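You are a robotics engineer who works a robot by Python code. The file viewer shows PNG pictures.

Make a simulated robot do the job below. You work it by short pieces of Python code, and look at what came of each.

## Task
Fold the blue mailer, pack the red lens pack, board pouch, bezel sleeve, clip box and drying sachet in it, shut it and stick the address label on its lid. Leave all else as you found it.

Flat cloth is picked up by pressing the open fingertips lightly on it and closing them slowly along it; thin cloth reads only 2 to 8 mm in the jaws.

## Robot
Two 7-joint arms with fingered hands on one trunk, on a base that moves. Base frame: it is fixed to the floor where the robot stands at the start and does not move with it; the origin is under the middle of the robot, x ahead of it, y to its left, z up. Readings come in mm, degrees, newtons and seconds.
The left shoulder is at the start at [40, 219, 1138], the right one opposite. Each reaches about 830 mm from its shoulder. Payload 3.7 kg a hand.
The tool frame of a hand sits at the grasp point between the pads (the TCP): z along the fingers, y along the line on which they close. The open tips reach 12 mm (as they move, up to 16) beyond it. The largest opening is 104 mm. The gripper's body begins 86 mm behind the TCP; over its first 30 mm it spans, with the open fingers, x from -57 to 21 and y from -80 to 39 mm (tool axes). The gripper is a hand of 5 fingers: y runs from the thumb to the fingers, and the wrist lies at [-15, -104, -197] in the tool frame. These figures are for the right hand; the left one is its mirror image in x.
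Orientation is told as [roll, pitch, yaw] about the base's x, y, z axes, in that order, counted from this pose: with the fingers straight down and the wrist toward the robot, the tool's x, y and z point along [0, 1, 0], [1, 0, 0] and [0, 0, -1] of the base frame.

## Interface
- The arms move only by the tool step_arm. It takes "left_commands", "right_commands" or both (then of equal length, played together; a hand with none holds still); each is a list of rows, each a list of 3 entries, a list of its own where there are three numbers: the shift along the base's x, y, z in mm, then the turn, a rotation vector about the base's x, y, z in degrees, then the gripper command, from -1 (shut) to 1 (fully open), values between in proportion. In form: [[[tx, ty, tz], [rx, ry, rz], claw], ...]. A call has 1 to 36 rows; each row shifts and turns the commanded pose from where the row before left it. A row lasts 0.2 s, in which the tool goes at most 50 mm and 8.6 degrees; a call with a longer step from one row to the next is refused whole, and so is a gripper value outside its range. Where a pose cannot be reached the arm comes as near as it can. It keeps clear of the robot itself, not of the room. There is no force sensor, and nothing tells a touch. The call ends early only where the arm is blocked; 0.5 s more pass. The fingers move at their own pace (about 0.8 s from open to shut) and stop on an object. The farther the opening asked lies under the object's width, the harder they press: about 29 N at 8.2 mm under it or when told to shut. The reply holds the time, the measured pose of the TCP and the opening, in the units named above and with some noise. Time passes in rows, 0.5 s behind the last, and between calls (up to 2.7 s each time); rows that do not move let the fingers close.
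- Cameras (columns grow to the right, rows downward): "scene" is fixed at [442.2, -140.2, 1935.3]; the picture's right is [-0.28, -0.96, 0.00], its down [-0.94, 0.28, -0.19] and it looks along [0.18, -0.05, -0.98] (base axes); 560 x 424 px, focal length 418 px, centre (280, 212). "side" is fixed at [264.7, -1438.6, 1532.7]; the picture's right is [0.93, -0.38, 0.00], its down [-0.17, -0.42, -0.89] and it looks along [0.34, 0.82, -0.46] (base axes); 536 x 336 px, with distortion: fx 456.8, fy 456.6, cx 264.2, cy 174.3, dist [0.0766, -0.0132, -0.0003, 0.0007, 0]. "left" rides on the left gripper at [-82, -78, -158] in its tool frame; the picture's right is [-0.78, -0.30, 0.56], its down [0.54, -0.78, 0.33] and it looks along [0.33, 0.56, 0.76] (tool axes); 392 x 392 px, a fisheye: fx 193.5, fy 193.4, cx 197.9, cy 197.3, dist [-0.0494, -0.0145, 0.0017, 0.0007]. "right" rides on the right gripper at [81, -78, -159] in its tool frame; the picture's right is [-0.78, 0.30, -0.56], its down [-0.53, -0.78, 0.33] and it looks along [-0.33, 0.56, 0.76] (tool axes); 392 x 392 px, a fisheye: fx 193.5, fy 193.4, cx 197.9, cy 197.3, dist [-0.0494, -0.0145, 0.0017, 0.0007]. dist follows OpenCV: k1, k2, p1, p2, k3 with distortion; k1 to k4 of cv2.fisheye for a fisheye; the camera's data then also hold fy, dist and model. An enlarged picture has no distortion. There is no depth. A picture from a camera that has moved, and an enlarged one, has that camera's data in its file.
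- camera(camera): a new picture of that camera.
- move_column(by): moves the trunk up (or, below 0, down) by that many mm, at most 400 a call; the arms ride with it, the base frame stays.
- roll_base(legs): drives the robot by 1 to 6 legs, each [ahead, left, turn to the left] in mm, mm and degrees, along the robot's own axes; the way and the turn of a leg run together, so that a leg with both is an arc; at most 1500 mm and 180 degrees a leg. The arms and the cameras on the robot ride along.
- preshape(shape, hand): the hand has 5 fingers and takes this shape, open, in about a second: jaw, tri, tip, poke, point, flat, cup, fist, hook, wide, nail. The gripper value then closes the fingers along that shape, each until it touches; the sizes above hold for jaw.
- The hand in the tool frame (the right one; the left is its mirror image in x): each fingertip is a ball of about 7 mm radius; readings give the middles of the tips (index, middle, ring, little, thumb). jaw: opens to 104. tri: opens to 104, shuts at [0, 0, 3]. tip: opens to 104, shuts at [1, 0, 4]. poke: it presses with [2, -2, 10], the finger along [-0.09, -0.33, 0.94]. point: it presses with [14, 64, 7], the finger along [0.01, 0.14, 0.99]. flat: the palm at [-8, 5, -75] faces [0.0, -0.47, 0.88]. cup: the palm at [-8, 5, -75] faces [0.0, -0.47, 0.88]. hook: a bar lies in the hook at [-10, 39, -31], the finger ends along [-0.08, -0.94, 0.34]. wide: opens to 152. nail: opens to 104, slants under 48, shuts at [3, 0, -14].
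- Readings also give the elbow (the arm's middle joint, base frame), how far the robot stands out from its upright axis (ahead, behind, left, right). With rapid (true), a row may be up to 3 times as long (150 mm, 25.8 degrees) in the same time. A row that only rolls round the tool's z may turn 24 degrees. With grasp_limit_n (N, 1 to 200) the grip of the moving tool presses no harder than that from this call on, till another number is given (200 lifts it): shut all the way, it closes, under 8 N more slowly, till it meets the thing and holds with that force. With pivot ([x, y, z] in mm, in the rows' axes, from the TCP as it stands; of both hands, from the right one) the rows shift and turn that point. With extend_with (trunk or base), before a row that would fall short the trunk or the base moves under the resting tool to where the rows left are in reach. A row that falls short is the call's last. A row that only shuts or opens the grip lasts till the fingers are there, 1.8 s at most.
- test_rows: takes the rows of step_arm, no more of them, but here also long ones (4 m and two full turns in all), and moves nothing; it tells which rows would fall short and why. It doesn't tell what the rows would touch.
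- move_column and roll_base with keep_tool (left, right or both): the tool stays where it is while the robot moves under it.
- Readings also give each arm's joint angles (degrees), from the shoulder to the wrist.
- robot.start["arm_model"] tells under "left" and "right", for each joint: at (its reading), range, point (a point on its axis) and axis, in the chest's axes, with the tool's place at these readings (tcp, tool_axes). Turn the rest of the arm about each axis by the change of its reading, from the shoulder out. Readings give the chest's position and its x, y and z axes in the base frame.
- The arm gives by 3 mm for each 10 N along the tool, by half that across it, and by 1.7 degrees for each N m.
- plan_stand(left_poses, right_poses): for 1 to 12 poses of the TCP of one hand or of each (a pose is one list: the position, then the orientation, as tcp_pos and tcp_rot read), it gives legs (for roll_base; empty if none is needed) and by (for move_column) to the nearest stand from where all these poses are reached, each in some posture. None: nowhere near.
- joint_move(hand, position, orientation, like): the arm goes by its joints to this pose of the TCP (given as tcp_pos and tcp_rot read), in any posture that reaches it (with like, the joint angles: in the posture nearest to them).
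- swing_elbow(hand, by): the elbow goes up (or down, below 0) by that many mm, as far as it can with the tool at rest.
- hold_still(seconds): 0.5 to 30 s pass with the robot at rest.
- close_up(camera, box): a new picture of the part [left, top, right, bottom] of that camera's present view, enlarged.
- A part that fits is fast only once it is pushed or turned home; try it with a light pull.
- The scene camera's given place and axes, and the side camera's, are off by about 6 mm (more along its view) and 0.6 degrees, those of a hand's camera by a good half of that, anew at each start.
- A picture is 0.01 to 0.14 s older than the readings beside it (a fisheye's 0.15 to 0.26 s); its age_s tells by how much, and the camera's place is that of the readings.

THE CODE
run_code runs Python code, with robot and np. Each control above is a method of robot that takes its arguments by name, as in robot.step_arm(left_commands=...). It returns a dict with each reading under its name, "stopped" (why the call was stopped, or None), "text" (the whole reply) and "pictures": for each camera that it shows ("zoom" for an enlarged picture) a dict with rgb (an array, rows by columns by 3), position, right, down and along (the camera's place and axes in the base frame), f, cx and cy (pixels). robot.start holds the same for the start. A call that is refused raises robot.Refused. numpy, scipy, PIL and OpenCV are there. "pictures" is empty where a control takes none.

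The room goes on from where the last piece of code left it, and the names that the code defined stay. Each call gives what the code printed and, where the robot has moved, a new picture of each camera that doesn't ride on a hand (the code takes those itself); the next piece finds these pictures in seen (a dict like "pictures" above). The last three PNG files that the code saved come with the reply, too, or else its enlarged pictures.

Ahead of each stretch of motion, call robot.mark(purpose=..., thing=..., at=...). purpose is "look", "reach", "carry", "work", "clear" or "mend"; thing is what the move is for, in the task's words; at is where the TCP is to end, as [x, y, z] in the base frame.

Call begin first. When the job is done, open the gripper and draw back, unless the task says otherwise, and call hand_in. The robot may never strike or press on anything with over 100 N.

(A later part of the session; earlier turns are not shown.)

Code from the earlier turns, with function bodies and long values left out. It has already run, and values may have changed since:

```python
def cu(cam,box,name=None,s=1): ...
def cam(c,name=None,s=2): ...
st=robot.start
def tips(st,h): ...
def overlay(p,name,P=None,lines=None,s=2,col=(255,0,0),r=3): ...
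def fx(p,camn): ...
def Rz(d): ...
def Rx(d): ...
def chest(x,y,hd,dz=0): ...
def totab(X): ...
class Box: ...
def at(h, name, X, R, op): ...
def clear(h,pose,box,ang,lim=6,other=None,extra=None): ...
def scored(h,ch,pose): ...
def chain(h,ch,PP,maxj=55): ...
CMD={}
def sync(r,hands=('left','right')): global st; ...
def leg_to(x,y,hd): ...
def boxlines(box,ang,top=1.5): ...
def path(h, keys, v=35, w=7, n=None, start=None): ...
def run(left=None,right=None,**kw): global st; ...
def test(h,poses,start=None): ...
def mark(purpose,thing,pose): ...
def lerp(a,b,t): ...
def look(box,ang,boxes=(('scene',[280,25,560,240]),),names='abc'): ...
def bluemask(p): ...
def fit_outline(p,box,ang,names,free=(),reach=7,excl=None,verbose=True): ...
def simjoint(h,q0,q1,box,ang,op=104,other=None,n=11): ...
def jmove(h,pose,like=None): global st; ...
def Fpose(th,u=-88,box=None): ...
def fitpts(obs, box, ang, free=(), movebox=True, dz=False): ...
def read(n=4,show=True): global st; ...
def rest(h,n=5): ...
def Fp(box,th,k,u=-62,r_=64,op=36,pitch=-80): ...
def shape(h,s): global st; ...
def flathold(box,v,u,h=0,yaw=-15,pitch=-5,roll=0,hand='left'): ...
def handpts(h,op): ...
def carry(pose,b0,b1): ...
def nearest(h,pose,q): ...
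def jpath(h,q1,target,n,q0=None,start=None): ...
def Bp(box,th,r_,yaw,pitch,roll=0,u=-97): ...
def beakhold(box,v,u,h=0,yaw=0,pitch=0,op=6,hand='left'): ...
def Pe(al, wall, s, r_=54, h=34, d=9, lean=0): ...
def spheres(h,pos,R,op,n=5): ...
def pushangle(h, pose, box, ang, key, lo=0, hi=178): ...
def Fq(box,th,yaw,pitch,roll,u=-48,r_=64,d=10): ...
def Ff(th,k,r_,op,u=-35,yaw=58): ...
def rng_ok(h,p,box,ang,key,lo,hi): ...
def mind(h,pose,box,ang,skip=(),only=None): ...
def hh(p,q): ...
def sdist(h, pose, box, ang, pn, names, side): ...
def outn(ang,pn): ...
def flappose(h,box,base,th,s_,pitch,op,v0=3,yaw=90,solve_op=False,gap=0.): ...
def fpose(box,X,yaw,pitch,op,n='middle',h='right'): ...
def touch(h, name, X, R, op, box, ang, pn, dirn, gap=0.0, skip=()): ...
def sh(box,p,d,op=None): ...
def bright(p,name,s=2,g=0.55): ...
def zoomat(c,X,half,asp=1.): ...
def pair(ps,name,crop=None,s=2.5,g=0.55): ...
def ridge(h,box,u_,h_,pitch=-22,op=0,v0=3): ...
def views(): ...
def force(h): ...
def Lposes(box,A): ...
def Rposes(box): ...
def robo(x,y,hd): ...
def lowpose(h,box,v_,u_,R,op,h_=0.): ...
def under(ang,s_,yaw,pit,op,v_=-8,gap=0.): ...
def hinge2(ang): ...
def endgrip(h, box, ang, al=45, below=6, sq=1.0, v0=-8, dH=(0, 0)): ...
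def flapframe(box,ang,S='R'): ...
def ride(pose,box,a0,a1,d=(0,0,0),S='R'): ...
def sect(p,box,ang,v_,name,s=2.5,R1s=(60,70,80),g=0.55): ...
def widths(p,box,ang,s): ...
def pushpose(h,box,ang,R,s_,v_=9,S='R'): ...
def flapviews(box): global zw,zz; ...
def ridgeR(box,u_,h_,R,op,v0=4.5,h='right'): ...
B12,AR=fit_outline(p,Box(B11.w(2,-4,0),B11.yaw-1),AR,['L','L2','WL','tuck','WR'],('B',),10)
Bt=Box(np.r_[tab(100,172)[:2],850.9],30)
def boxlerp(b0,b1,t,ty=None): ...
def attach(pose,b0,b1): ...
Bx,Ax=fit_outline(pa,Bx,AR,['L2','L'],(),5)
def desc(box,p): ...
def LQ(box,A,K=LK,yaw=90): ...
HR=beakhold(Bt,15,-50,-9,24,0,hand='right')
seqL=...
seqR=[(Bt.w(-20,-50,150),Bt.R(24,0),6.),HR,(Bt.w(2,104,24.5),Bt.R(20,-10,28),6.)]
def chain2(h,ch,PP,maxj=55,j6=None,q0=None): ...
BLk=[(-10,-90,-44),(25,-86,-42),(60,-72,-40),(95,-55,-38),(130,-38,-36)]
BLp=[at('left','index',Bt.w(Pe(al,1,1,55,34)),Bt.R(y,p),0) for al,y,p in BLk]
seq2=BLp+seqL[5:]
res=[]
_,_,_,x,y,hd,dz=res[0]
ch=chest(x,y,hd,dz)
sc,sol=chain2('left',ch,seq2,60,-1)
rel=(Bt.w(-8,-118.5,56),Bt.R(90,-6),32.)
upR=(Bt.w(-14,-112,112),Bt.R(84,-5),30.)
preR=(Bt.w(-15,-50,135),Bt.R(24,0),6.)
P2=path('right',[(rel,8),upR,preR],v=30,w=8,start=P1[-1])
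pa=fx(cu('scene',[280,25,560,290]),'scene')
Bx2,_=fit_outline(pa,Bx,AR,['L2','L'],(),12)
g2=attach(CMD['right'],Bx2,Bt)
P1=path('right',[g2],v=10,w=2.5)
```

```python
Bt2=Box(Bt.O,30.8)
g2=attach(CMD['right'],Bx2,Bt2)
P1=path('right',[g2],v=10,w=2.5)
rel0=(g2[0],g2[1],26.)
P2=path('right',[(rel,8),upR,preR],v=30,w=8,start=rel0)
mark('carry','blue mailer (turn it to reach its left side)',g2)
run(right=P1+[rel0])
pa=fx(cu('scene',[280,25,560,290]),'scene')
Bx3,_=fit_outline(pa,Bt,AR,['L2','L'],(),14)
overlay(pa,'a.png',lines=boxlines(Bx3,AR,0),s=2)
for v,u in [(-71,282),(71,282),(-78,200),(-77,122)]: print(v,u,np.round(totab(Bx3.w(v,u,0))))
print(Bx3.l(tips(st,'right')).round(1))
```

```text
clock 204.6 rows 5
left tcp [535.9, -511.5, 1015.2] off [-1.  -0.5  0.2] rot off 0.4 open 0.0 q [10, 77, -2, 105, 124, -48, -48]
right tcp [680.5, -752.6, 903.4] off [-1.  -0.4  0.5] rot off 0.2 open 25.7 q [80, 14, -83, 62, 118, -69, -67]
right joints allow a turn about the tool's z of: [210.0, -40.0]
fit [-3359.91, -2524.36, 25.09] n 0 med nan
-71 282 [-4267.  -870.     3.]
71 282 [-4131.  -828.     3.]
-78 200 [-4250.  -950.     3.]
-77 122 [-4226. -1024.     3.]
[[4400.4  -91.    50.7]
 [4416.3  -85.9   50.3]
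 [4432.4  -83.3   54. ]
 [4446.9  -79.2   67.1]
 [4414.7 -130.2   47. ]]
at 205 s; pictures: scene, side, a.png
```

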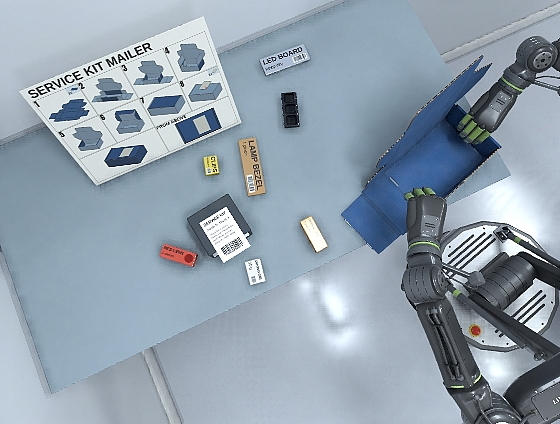

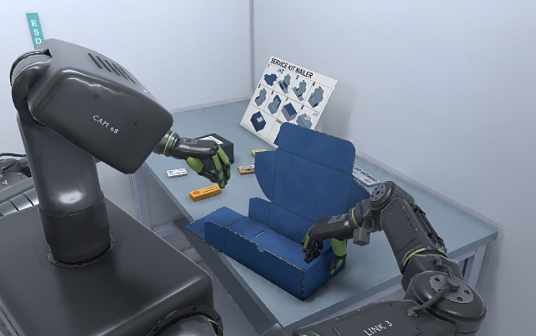

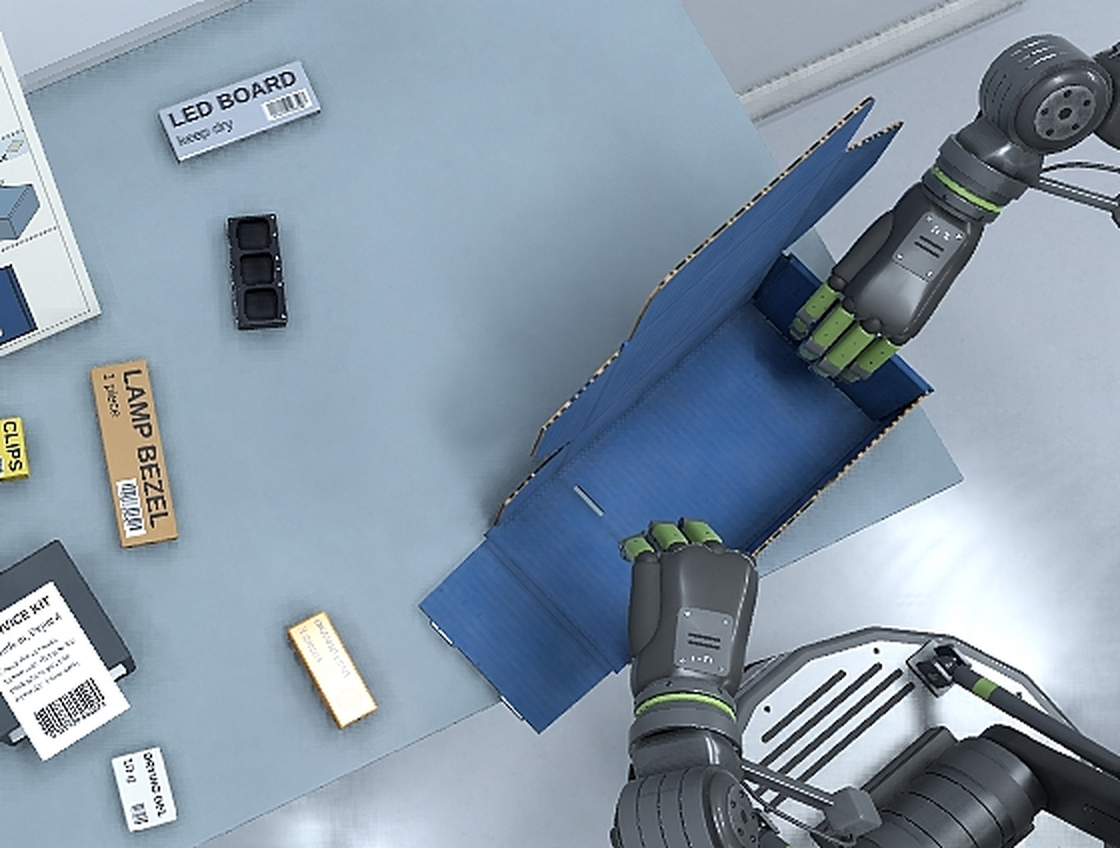

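```python
Bx3,_=fit_outline(pa,Bx,AR,['L2','L'],(),8)
print(Bx3.l(tips(st,'right')).round(1))
upR=(Bx3.w(-14,-113,104),Bx3.R(94,-5),30.)
preR=(Bx3.w(-12,-52,135),Bx3.R(29,0),6.)
P2=path('right',[upR,preR],v=30,w=8)
bad=[(i,clear('right',p,Bx3,AR,lim=2,other=CMD['left'])) for i,p in enumerate(P2)]
print([b for b in bad if b[1]])
if abs(Bx3.yaw-25)<1.5 and not any(b[1] for b in bad):
    mark('clear','blue mailer',preR)
    if run(right=P2,grasp_limit_n=200):
        mark('reach','blue mailer (stand for its left side)',preR)
        leg=leg_to(30,-520,10); print(leg)
        r=robot.roll_base(legs=[leg],keep_tool='right'); print(r['text']); sync(r)
```

```text
fit [641.69, -640.7, 25.05] n 45 med 0.21
[[ -22.3  -99.7   50.7]
 [  -6.4  -94.6   50.3]
 [   9.7  -92.    54. ]
 [  24.2  -87.9   67.1]
 [  -8.  -139.    47. ]]
[]
clock 208.2 rows 12
left tcp [535.6, -511.3, 1015.2] off [-1.3 -0.3  0.2] rot off 0.3 open 0.0 q [12, 78, -2, 106, 124, -49, -46]
right tcp [651.2, -692.5, 985.3] off [-1.6  0.4 -0.6] rot off 0.4 open 8.6 q [108, 8, -103, 89, 77, -56, 57]
right joints allow a turn about the tool's z of: [90.0, -100.0]
[-59.586190512292845, 493.90824018301424, -11.399999999999999]
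clock: 218.7
left_tcp_pos: [432.5, -124.9, 1014.9]
left_tcp_rot: [-0.1, -30.2, -39.9]
left_opening: 0.0
left_shape: jaw
left_fingertips: [[-7.8, 1.2, 3.1], [11.6, 3.8, 5.0], [28.4, 3.8, 0.2], [43.1, 6.9, -11.4], [1.5, 3.5, 0.5]]
left_joint angles: [11.0, 77.2, -1.2, 105.1, 124.0, -49.1, -47.1]
left_elbow: [8.4, 16.2, 1074.3]
right_tcp_pos: [651.7, -693.4, 985.8]
right_tcp_rot: [-0.1, -0.1, 54.0]
right_opening: 5.9
right_shape: jaw
right_fingertips: [[6.4, 10.0, 4.3], [-11.3, 10.4, 4.3], [-26.7, 10.8, 0.4], [-43.1, 14.0, -12.0], [0.3, -10.5, 2.5]]
right_joint angles: [100.3, 53.5, -97.8, 77.4, 110.2, -57.2, -24.5]
right_elbow: [348.1, -931.9, 1172.3]
trunk travel left (down, up): [-376.0, 95.0]
robot x, y, heading: [22.3, -519.3, 10.1]
stands out: [649.0, 359.0, 595.0, 527.0]
chest position: [29.3, -518.7, 1139.3]
chest axes: [[0.9847, 0.174, -0.0018], [-0.174, 0.9847, -0.0008], [0.0017, 0.0011, 1.0]]
at 219 s; pictures: scene, side
```

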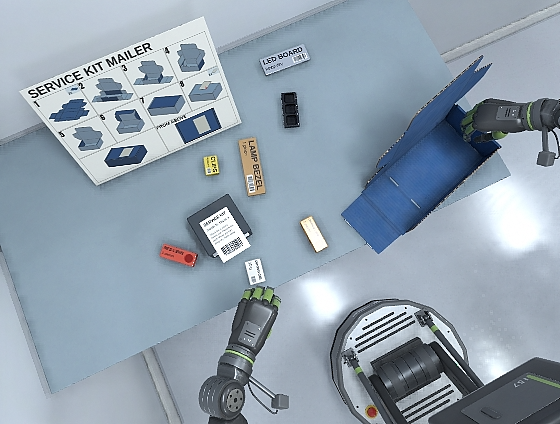

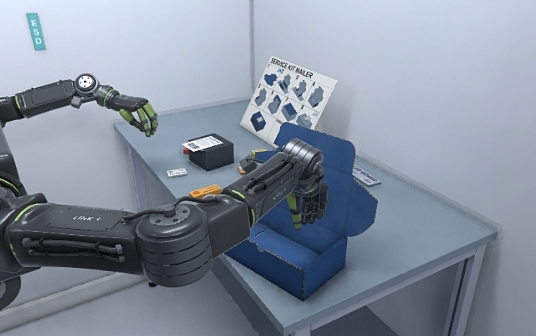

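```python
RB1=robo(*st['robot x, y, heading'])
pa=fx(cu('scene',[280,25,560,290]),'scene')
Bx3,Ax3=fit_outline(pa,Bx3,AR,['L2','L'],(),6)
def BLpose(box,al,y,p,lean,d=10.5,r_=55): return at('left','index',box.w(Pe(al,1,1,r_,34,d,lean)),box.R(y,p),0)
b0=BLpose(Bx3,0,-88,-44,3.2,10.5)
a2=sh(Bx3,b0,(11,0,0)); a1=(Bx3.w(118,262,62),Bx3.R(-84,-42),0.)
# predicted box after the push
def turn(box,dy,v0,u0):
    c=box.w(v0,u0,0); return Box(c+Rz(dy)@(box.O-c),box.yaw+dy)
Bp_=turn(Bx3,5.8,20,-62)
b1=BLpose(Bp_,0,-90,-44,3.2,10.5)
PL=path('left',[a1,(a2,22),(b0,9),(b1,9)],v=42,w=7)
for p in PL: print(desc(Bx3,p),clear('left',p,Bx3,AR,lim=12))
test('left',PL)
hv=(Bp_.w(8,-50,45),Bp_.R(24,0),6.)
PRr=path('right',[hv],n=len(PL))
print([clear('right',p,Bx3,AR,lim=15) for p in PRr[::3]],clear('right',hv,Bp_,dict(AR,B=92),lim=15))
Bq=Bp_
seq=[BLpose(Bq,al,y,p,ln) for al,y,p,ln in [(0,-90,-44,3),(25,-86,-42,0),(60,-72,-40,0),(95,-55,-38,1),(129,-38,-36,3)]]
test('left',PL[::3]+[PL[-1]]+path('left',seq,start=PL[-1],v=18,w=6))
```

```text
fit [639.99, -641.56, 24.62] n 49 med 0.26
([44.7, 513.7, 149.6], [-0.0, -32.0, -67.0], 0) []
([61.3, 473.4, 135.9], [-0.0, -34.0, -70.0], 0) []
([76.3, 435.4, 123.0], [-0.0, -35.0, -73.0], 0) []
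([89.3, 399.6, 110.7], [-0.0, -37.0, -75.0], 0) []
([100.2, 366.2, 99.2], [-0.0, -38.0, -77.0], 0) []
([108.7, 335.3, 88.5], [-0.0, -39.0, -79.0], 0) []
([114.7, 307.1, 78.5], [-0.0, -41.0, -81.0], 0) []
([117.8, 281.5, 69.2], [-0.0, -41.0, -83.0], 0) []
([117.8, 258.7, 60.7], [0.0, -42.0, -84.0], 0) []
([116.0, 236.0, 51.9], [0.0, -43.0, -85.0], 0) []
([113.5, 214.1, 43.2], [0.0, -43.0, -87.0], 0) []
([110.8, 195.7, 36.2], [0.0, -44.0, -87.0], 0) ['BL:index 11']
([108.2, 183.7, 32.3], [0.0, -44.0, -88.0], 0) ['BL:index 5']
([103.4, 180.5, 32.0], [0.0, -44.0, -88.0], 0) ['BL:index -0']
([94.6, 181.8, 32.0], [-0.0, -44.0, -88.0], 0) ['BL:index -8']
([86.9, 183.2, 32.0], [0.0, -44.0, -87.0], 0) ['BL:index -9']
([79.3, 185.1, 32.0], [0.0, -44.0, -86.0], 0) ['BL:thumb -9']
([71.7, 187.8, 32.0], [0.0, -44.0, -84.0], 0) ['BL:middle -9']
every row is in reach
left fingertips at the last pose, as now bent (base frame): [[622.0, -447.0, 883.0], [639.0, -440.0, 884.0], [652.0, -429.0, 887.0], [661.0, -416.0, 897.0], [629.0, -442.0, 887.0]]
[[], [], [], [], [], []] ['lid:palm2 14']
every row is in reach
left fingertips at the last pose, as now bent (base frame): [[609.0, -552.0, 883.0], [614.0, -534.0, 884.0], [614.0, -517.0, 887.0], [611.0, -502.0, 898.0], [611.0, -543.0, 887.0]]
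at 222 s; pictures: scene, side, 525_zoom.png
```

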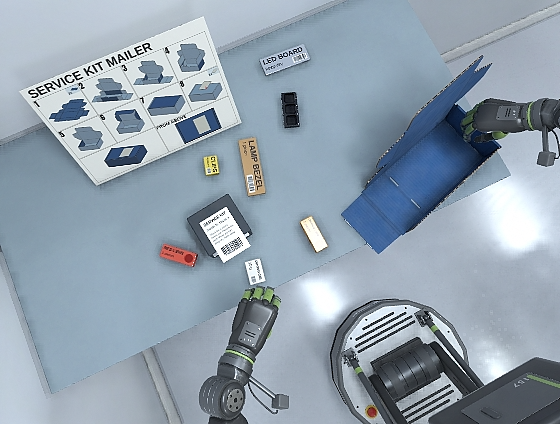

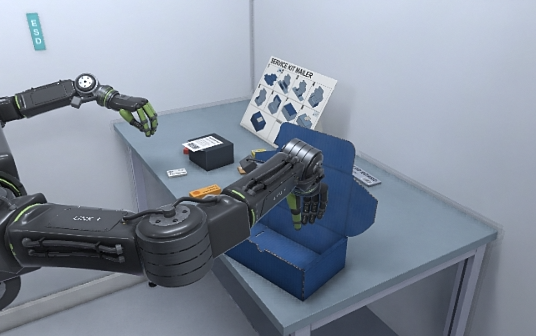

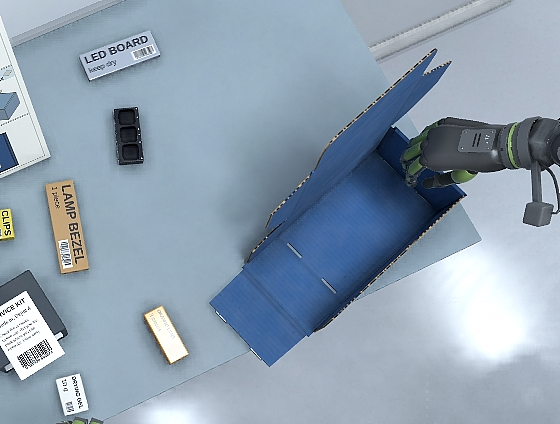

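```python
mark('work','blue mailer (back-left ear)',b1)
ok=run(left=PL,right=PRr)
pa=fx(cu('scene',[280,25,560,290]),'scene'); pb=fx(cam('right'),'right'); pc=fx(cam('left'),'left')
overlay(pa,'a.png',lines=boxlines(Bp_,AR,0),s=2); overlay(pb,'b.png',lines=boxlines(Bp_,AR,0),s=2.5); overlay(pc,'c.png',lines=boxlines(Bp_,AR,0),s=2.5)
```

```text
clock 227.6 rows 18
left tcp [626.8, -440.3, 883.7] off [-0.2  0.6  0.8] rot off 0.3 open 0.0 q [44, 14, -34, 65, 103, -49, -71]
right tcp [669.4, -687.8, 894.5] off [ 1.8 -2.5 -1.4] rot off 0.2 open 5.9 q [89, 50, -98, 72, 110, -48, -31]
left joints allow a turn about the tool's z of: [50.0, -20.0]
right joints allow a turn about the tool's z of: [160.0, -50.0]
at 229 s; pictures: scene, side, a.png, b.png, c.png
```

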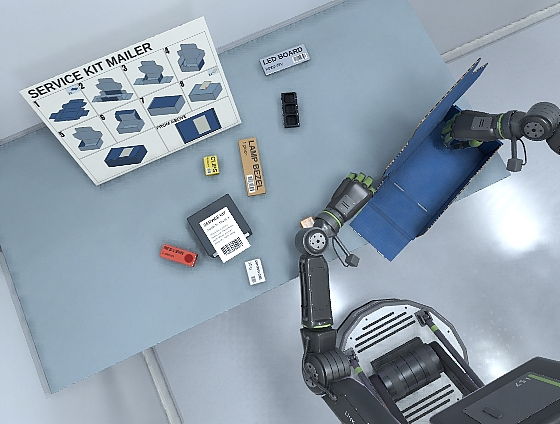

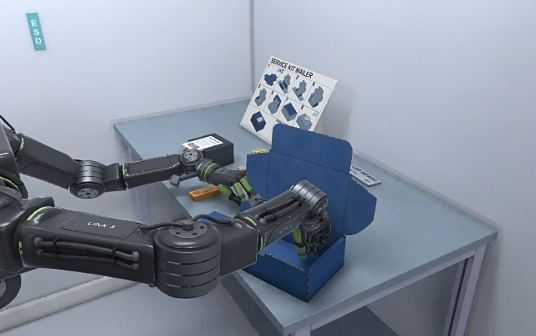

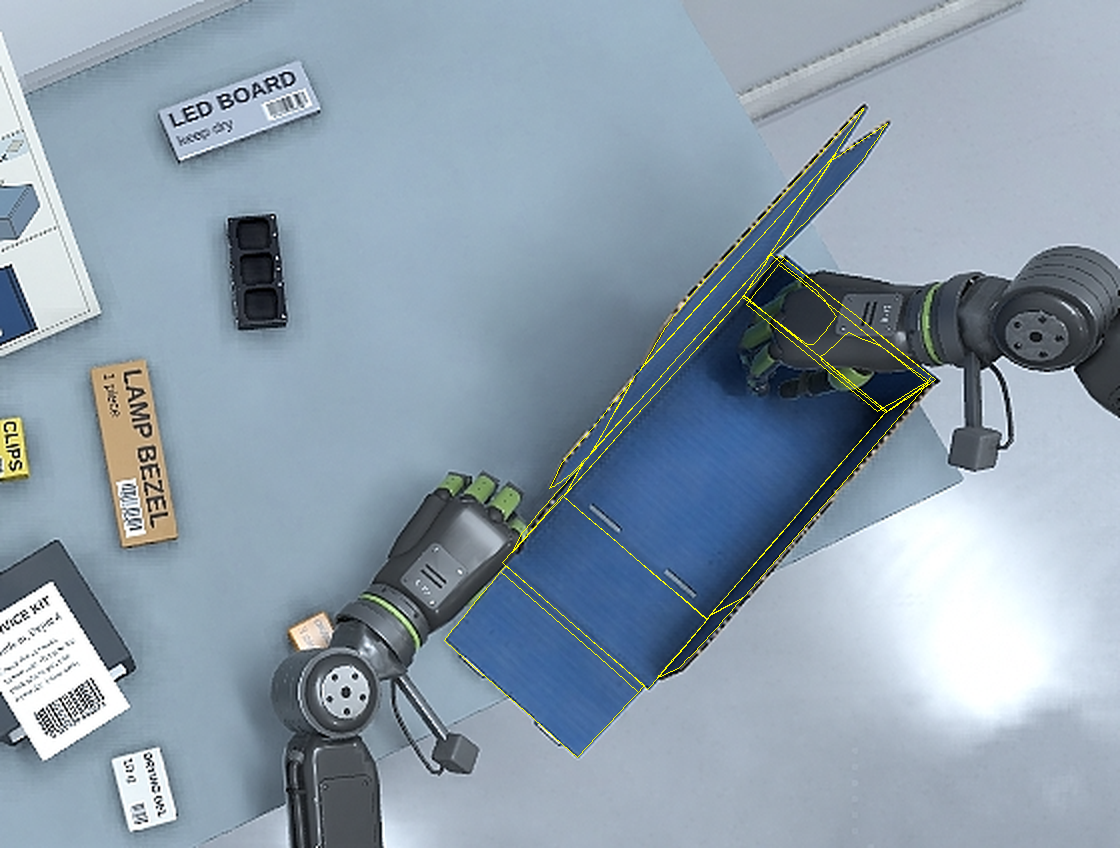

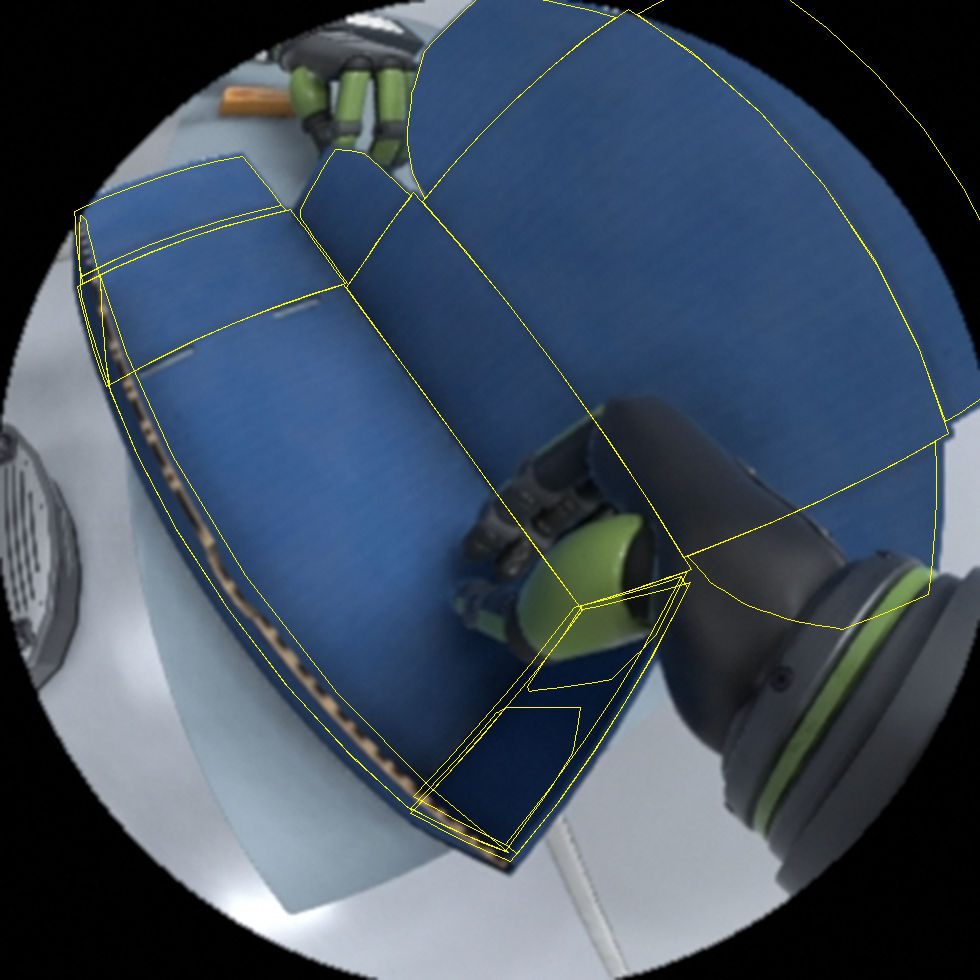

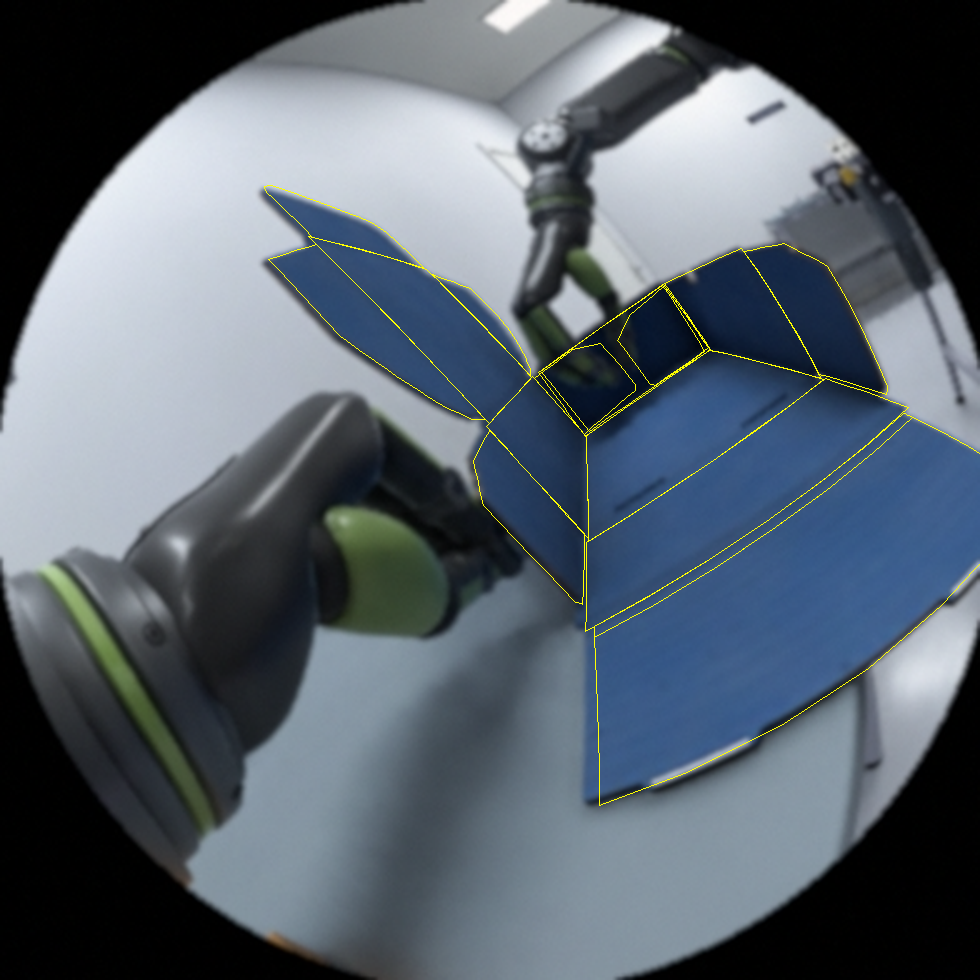

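```python
BL_,_=fit_outline(pa,Bp_,AR,['L2','L'],(),6)
for v,u in [(-71,282),(71,282),(-78,200),(-77,122)]: print(v,u,np.round(totab(BL_.w(v,u,0))))
rest('right')
HR=beakhold(BL_,8,-50,-9,24,0,hand='right')
def eartouch(box,key,al,y,p,base,name='index',op=0,r_=55,h=34,lean=0):
    wall=1 if key[0]=='B' else -1; a=np.radians(al)
    dirn=(-wall*np.cos(a),-np.sin(a),0)
    return touch('left',name,Pe(al,wall,1,r_,h,9,lean),box.R(y,p),op,box,dict(base,**{key:al}),[key],dirn)
KB=[(28,-85,-42,88),(60,-72,-40,90),(95,-55,-38,88),(129,-38,-36,85)]
seq=[eartouch(BL_,'BL',al,y,p,dict(AR,B=B_)) for al,y,p,B_ in KB]
for p,k in zip(seq,KB): print(desc(BL_,p),clear('left',p,BL_,dict(AR,BL=k[0],B=k[3]),lim=14,other=HR))
PRr=path('right',[(sh(BL_,HR,(0,0,16)),16),(HR,6)])
PL=[CMD['left']]*len(PRr)+path('left',seq,v=17,w=6)
print(len(PRr),len(PL))
mark('work','blue mailer (back-left ear)',seq[-1])
ok=run(left=PL,right=PRr)
print(force('right').round(),force('left').round())
ABL=dict(AR,BL=129)
ps=look(BL_,ABL,(('scene',[340,110,480,270]),('right',None)))
```

```text
fit [633.76, -647.27, 30.17] n 46 med 0.21
-71 282 [-68. 405.   3.]
71 282 [ 64. 458.   3.]
-78 200 [-44. 326.   3.]
-77 122 [-13. 254.   3.]
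right pos [ 668.9 -688.7  895.2] sd [0. 0. 0.] off [ 1.3 -3.4 -0.7] rot [0.13, -0.08, 0.01]
([65.7, 180.4, 32.3], [0.0, -42.0, -85.0], 0) ['BL:index -0']
([37.2, 163.4, 32.6], [-0.0, -40.0, -72.0], 0) ['BL:indexN -0']
([21.7, 133.1, 32.8], [0.0, -38.0, -55.0], 0) ['BL:indexN -0']
([26.8, 99.6, 33.1], [-0.0, -36.0, -38.0], 0) ['BL:middle -0']
5 15
clock 236.4 rows 15
left tcp [606.4, -548.3, 885.4] off [-0.4 -0.6  1.4] rot off 0.3 open 0.0 q [29, -9, -46, 89, -25, -53, 39]
right tcp [667.6, -687.9, 865.7] off [ 1.8 -1.4  9.8] rot off 0.6 open 7.7 q [85, 49, -97, 70, 110, -45, -32]
left joints allow a turn about the tool's z of: [180.0, 0.0]
right joints allow a turn about the tool's z of: [160.0, -50.0]
[12. -9. 33.] [-0. -4.  6.]
at 238 s; pictures: scene, side, a.png, b.png
```

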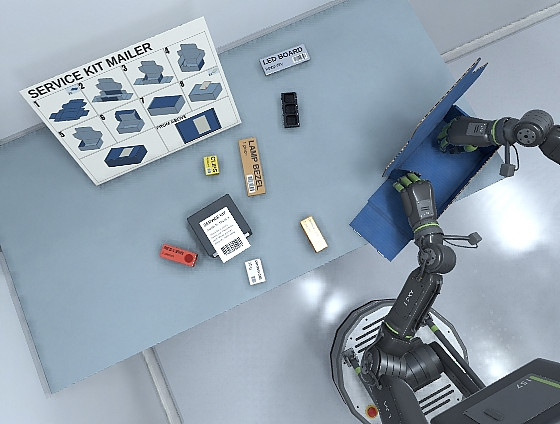

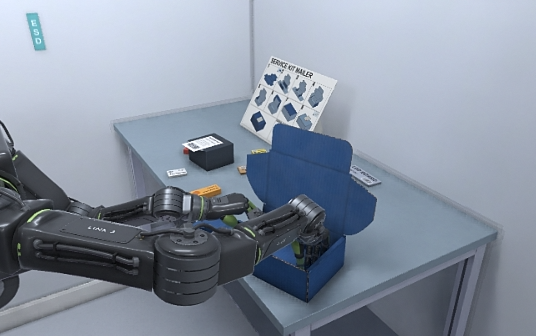

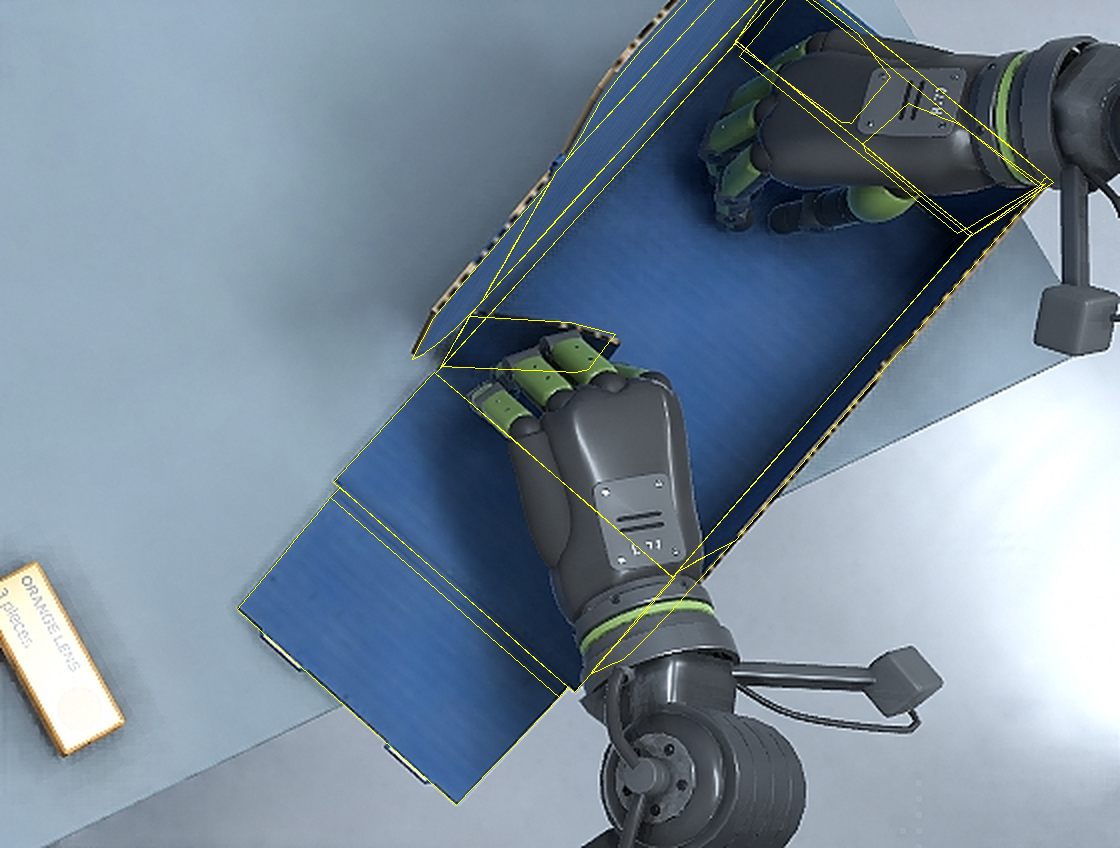

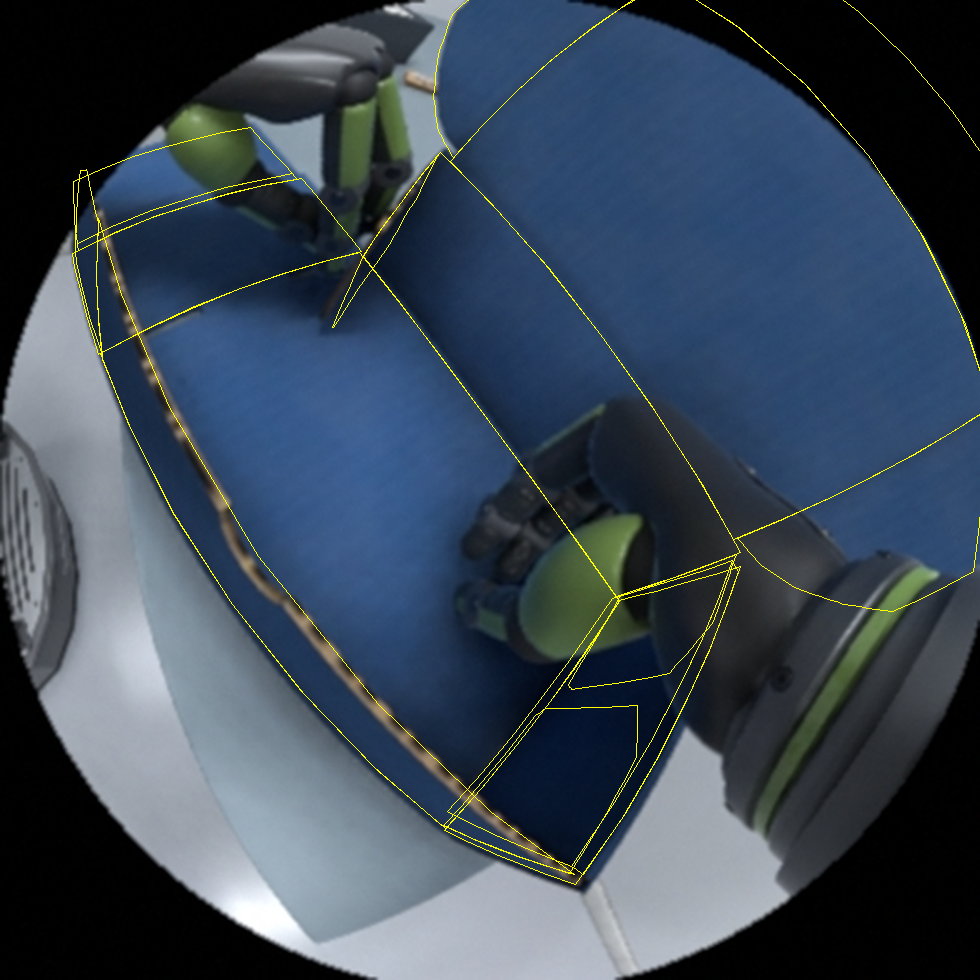

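```python
A20=dict(AR,BL=85)
KF=[(-13,-62,-38,91),(0,-64,-38,91),(28,-72,-38,92),(60,-82,-38,92),(95,-94,-38,90),(130,-104,-38,87)]
seqF=[at('left','thumb',BL_.w(Pe(-13,-1,1,54,42)),BL_.R(-62,-38),72)]+[eartouch(BL_,'FL',al,y,p,dict(A20,F=F_),'thumb',72,54,42) for al,y,p,F_ in KF[1:]]
for p,k in zip(seqF,KF): print(desc(BL_,p),clear('left',p,BL_,dict(A20,FL=max(0,k[0]),F=k[3]),lim=14,other=HR))
k1=(BL_.w(6,134,58),BL_.R(-42,-36),4.); k2=(BL_.w(-36,148,122),BL_.R(-52,-37),40.); k3=sh(BL_,seqF[0],(-2,2,42))
PL1=path('left',[(k1,22),k2,k3,(seqF[0],20)],v=32,w=7)
for p in PL1: print(desc(BL_,p),clear('left',p,BL_,A20,lim=8,other=HR))
PL2=path('left',seqF[1:],v=16,w=6,start=PL1[-1])
print(len(PL1),len(PL2))
test('left',PL1+PL2)
```

```text
([-82.6, 140.4, 70.4], [0.0, -38.0, -62.0], 72) ['F:index 9', 'FL:thumb 12']
([-71.2, 143.3, 70.4], [-0.0, -38.0, -64.0], 72) ['FL:thumb -0']
([-48.7, 139.0, 70.4], [0.0, -38.0, -72.0], 72) ['FL:thumb -0']
([-30.0, 120.6, 70.4], [0.0, -38.0, -82.0], 72) ['FL:thumb -0']
([-24.7, 90.5, 70.4], [0.0, -38.0, -94.0], 72) ['FL:thumb -0']
([-38.4, 58.3, 70.4], [0.0, -38.0, -104.0], 72) ['FL:thumb -0']
([20.1, 117.4, 40.7], [0.0, -36.0, -39.0], 1) ['BL:thumb -10']
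([10.4, 130.8, 53.1], [0.0, -36.0, -41.0], 3) ['BL:index -5']
([-3.0, 138.5, 73.2], [-0.0, -36.0, -44.0], 9) ['BL:indexN 4']
([-18.1, 143.6, 105.0], [-0.0, -37.0, -48.0], 23) []
([-36.0, 148.0, 122.0], [-0.0, -37.0, -52.0], 40) []
([-69.9, 145.4, 118.0], [-0.0, -38.0, -59.0], 63) []
([-84.7, 142.2, 109.4], [0.0, -38.0, -62.0], 72) []
([-84.5, 141.6, 93.4], [0.0, -38.0, -62.0], 72) []
([-82.6, 140.4, 70.4], [0.0, -38.0, -62.0], 72) []
9 9
every row is in reach
left fingertips at the last pose, as now bent (base frame): [[565.0, -621.0, 921.0], [583.0, -618.0, 922.0], [598.0, -611.0, 925.0], [611.0, -602.0, 936.0], [572.0, -619.0, 925.0]]
at 240 s; pictures: scene, side
```

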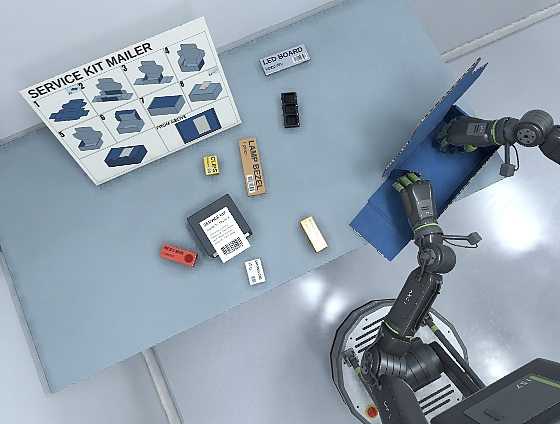

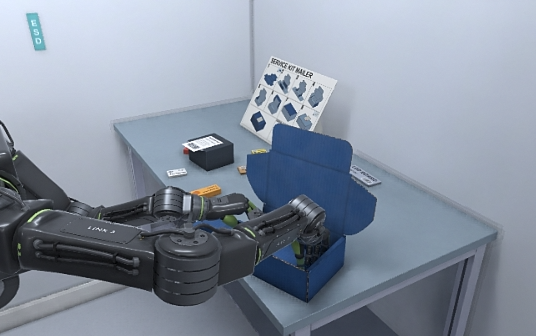

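```python
mark('work','blue mailer (front-left ear)',seqF[-1])
PL2=path('left',seqF[1:],v=14,w=5,start=PL1[-1])
ok=run(left=PL1+PL2)
print(force('right').round(),force('left').round())
AFL=dict(A20,FL=130,F=88)
ps=look(BL_,AFL,(('scene',[340,110,480,270]),('right',None),('left',None)))
```

```text
clock 244.5 rows 19
left tcp [570.2, -616.2, 921.7] off [-1.1 -0.1  0.4] rot off 0.2 open 72.5 q [62, 7, -68, 68, 114, -36, -59]
right tcp [668.3, -687.7, 865.5] off [ 2.5 -1.2  9.6] rot off 0.3 open 5.1 q [85, 49, -97, 70, 109, -45, -32]
left joints allow a turn about the tool's z of: [50.0, -10.0]
[17. -8. 32.] [-7. -2.  2.]
at 245 s; pictures: scene, side, a.png, b.png, c.png
```

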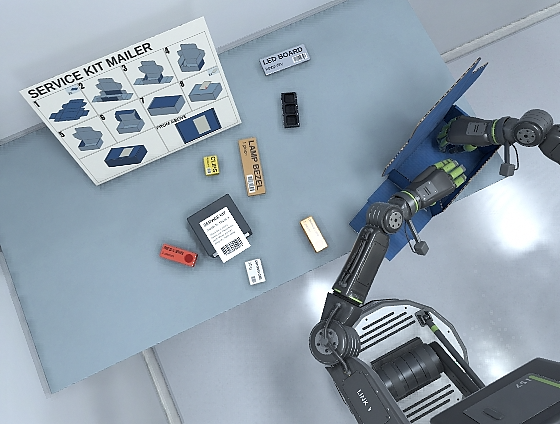

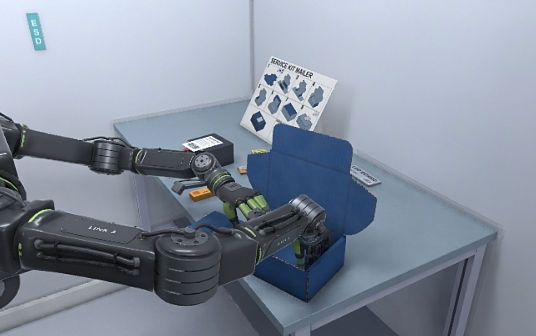

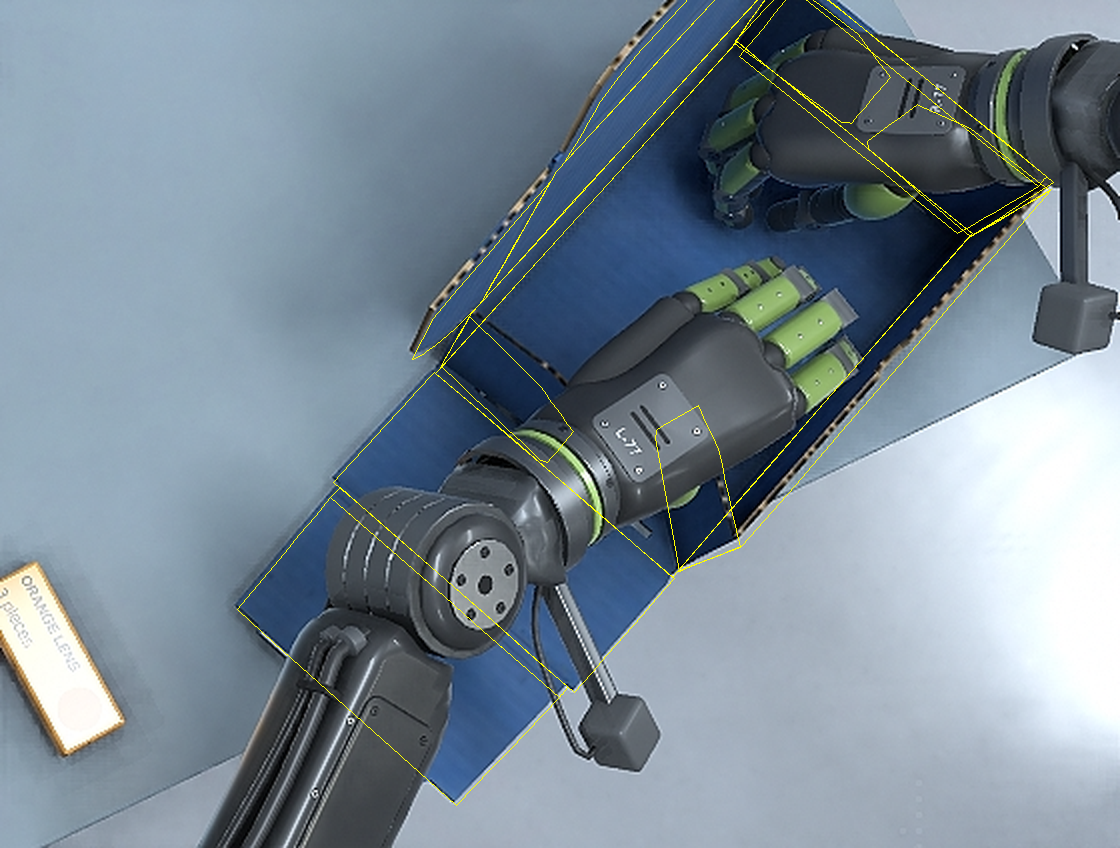

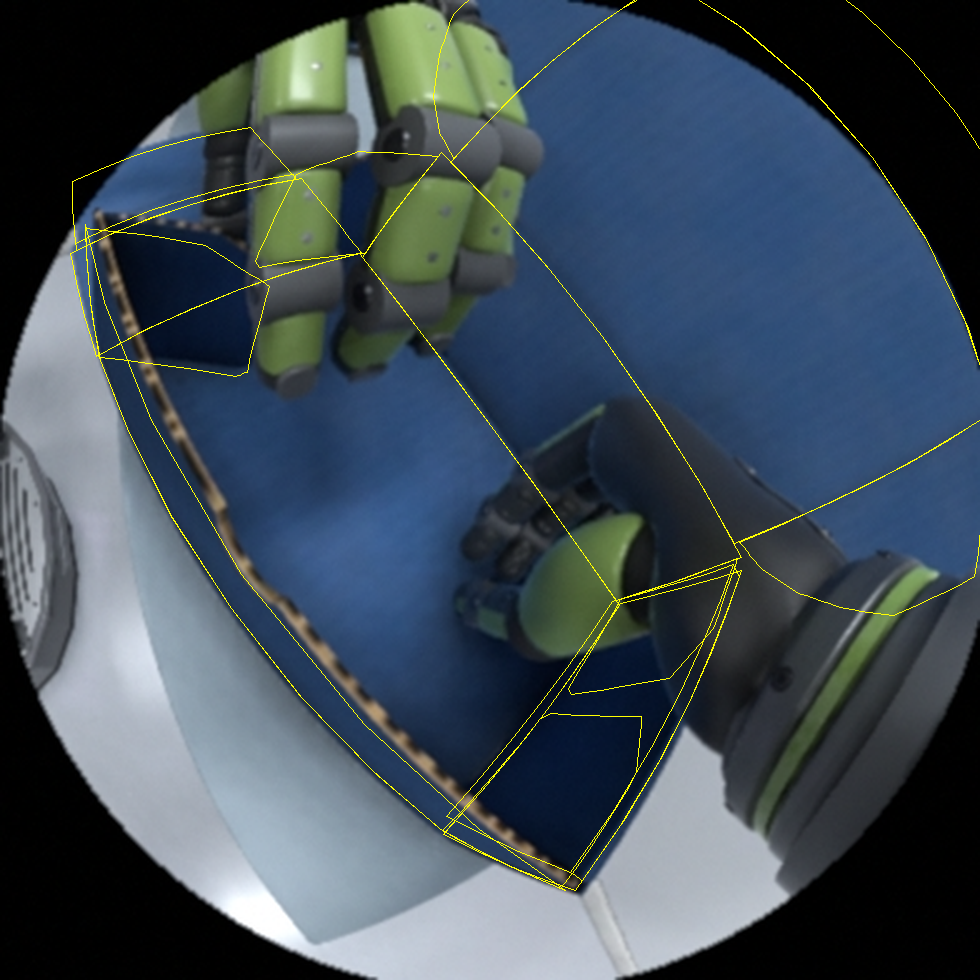

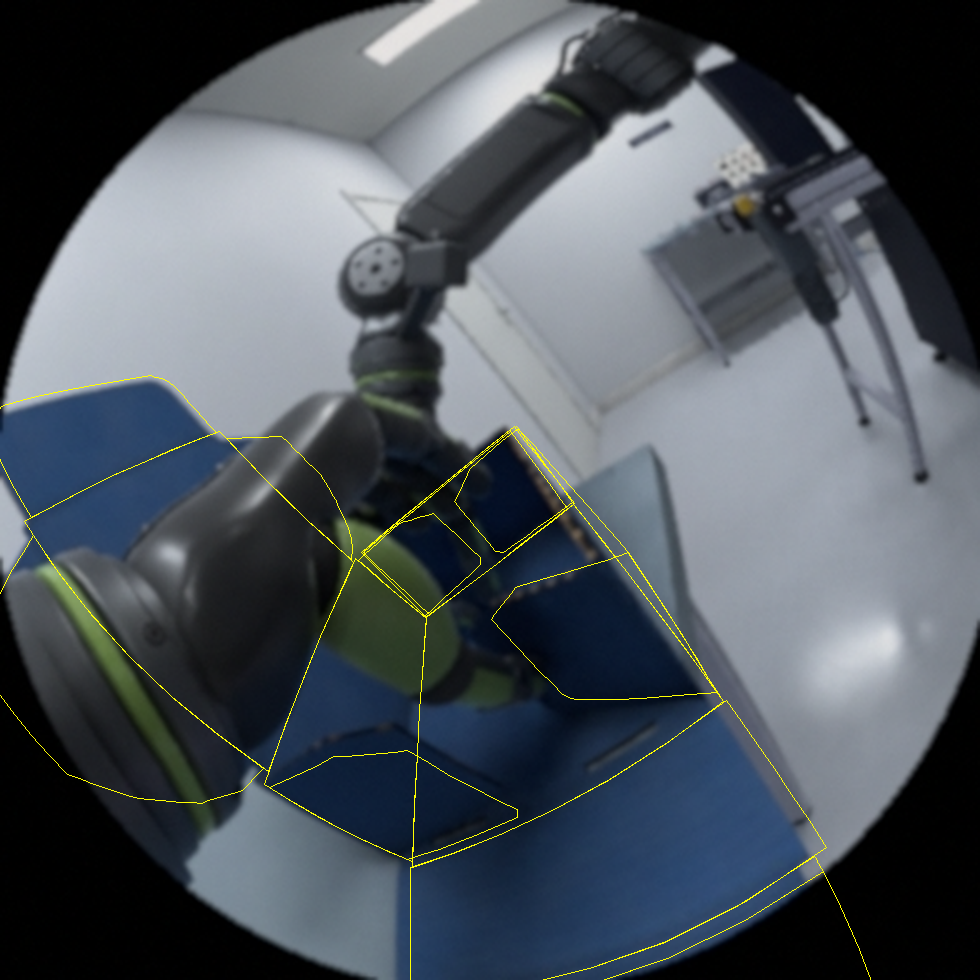

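```python
pa,pb,pc=ps
zl=zoomat('left',BL_.w(20,110,50),45); bright(zl,'a.png',2)
overlay(zl,'b.png',lines=boxlines(BL_,dict(AFL,BL=94,F=92),0),s=2)
b_,a_=fitpts([(pc,398,727,2.5,'BL',3),(pc,322,737,2.5,'BL',4),(pc,270,785,2.5,'BL',5),(pa,474,315,2,'BL',5),(pa,739,540,2,'FL',5),(pb,98,214,2.5,'FL',5)],BL_,AFL,('BL','B','F'),False)
```

```text
fit [633.8, -647.3, 30.2, 94.7, 83.1, 91.4] res [ 1.2 -0.5  3.3  1.9 -1.3  1.9 -4.  -0.8 -3.2  0.3 -0.3  3.1  0.  -0.   0. ]
at 245 s; pictures: a.png, b.png
```

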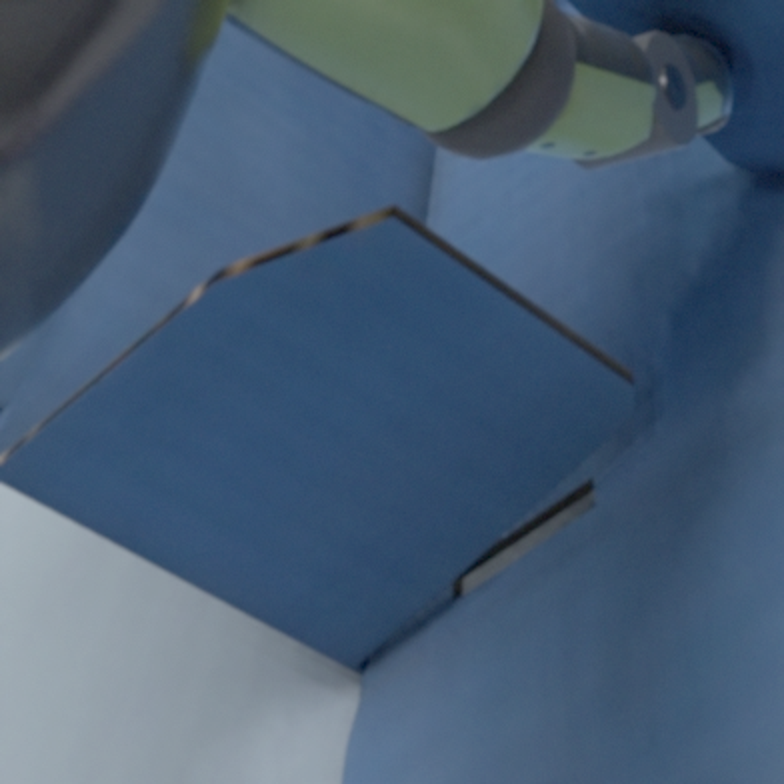

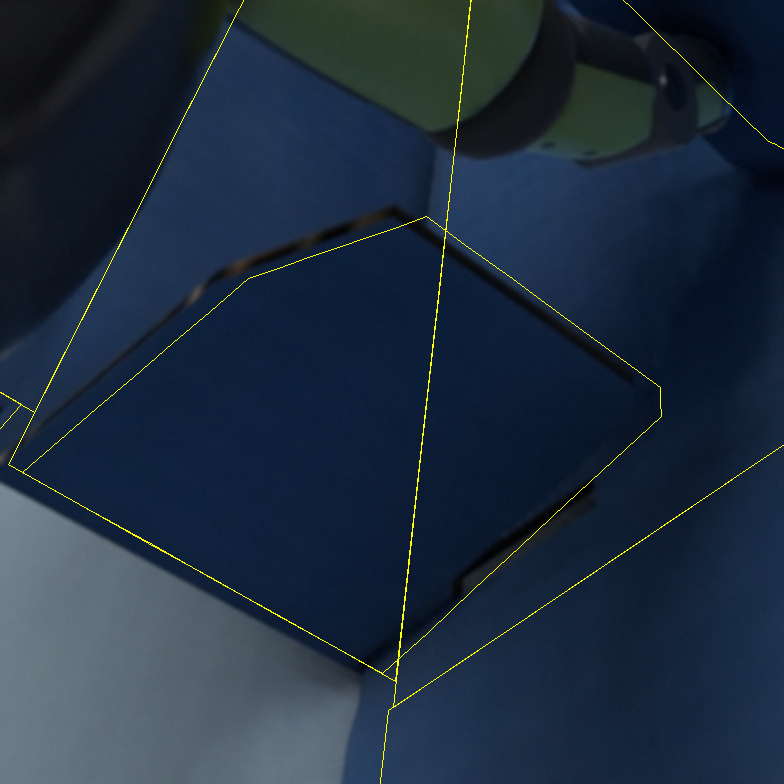

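```python
zl=zoomat('left',BL_.w(-50,95,50),55); bright(zl,'a.png',2)
overlay(zl,'b.png',lines=boxlines(BL_,dict(AFL,BL=94,F=92,FL=126),0),s=2)
pa=fx(cu('scene',[380,150,460,210]),'scene')
BL2,_=fit_outline(ps[0],BL_,AR,['L2','L'],(),10)
overlay(pa,'c.png',lines=boxlines(BL2,dict(AFL,BL=94,F=92,FL=126),0),s=2)
print(BL_.l(tips(st,'left')).round(1))
```

```text
fit [634.75, -646.84, 29.93] n 45 med 0.25
[[-54.1  24.2  94.7]
 [-37.1  20.5  93.6]
 [-20.   18.2  95.5]
 [ -5.7  22.2 109.2]
 [-30.4  89.8  40.9]]
at 245 s; pictures: a.png, b.png, c.png
```

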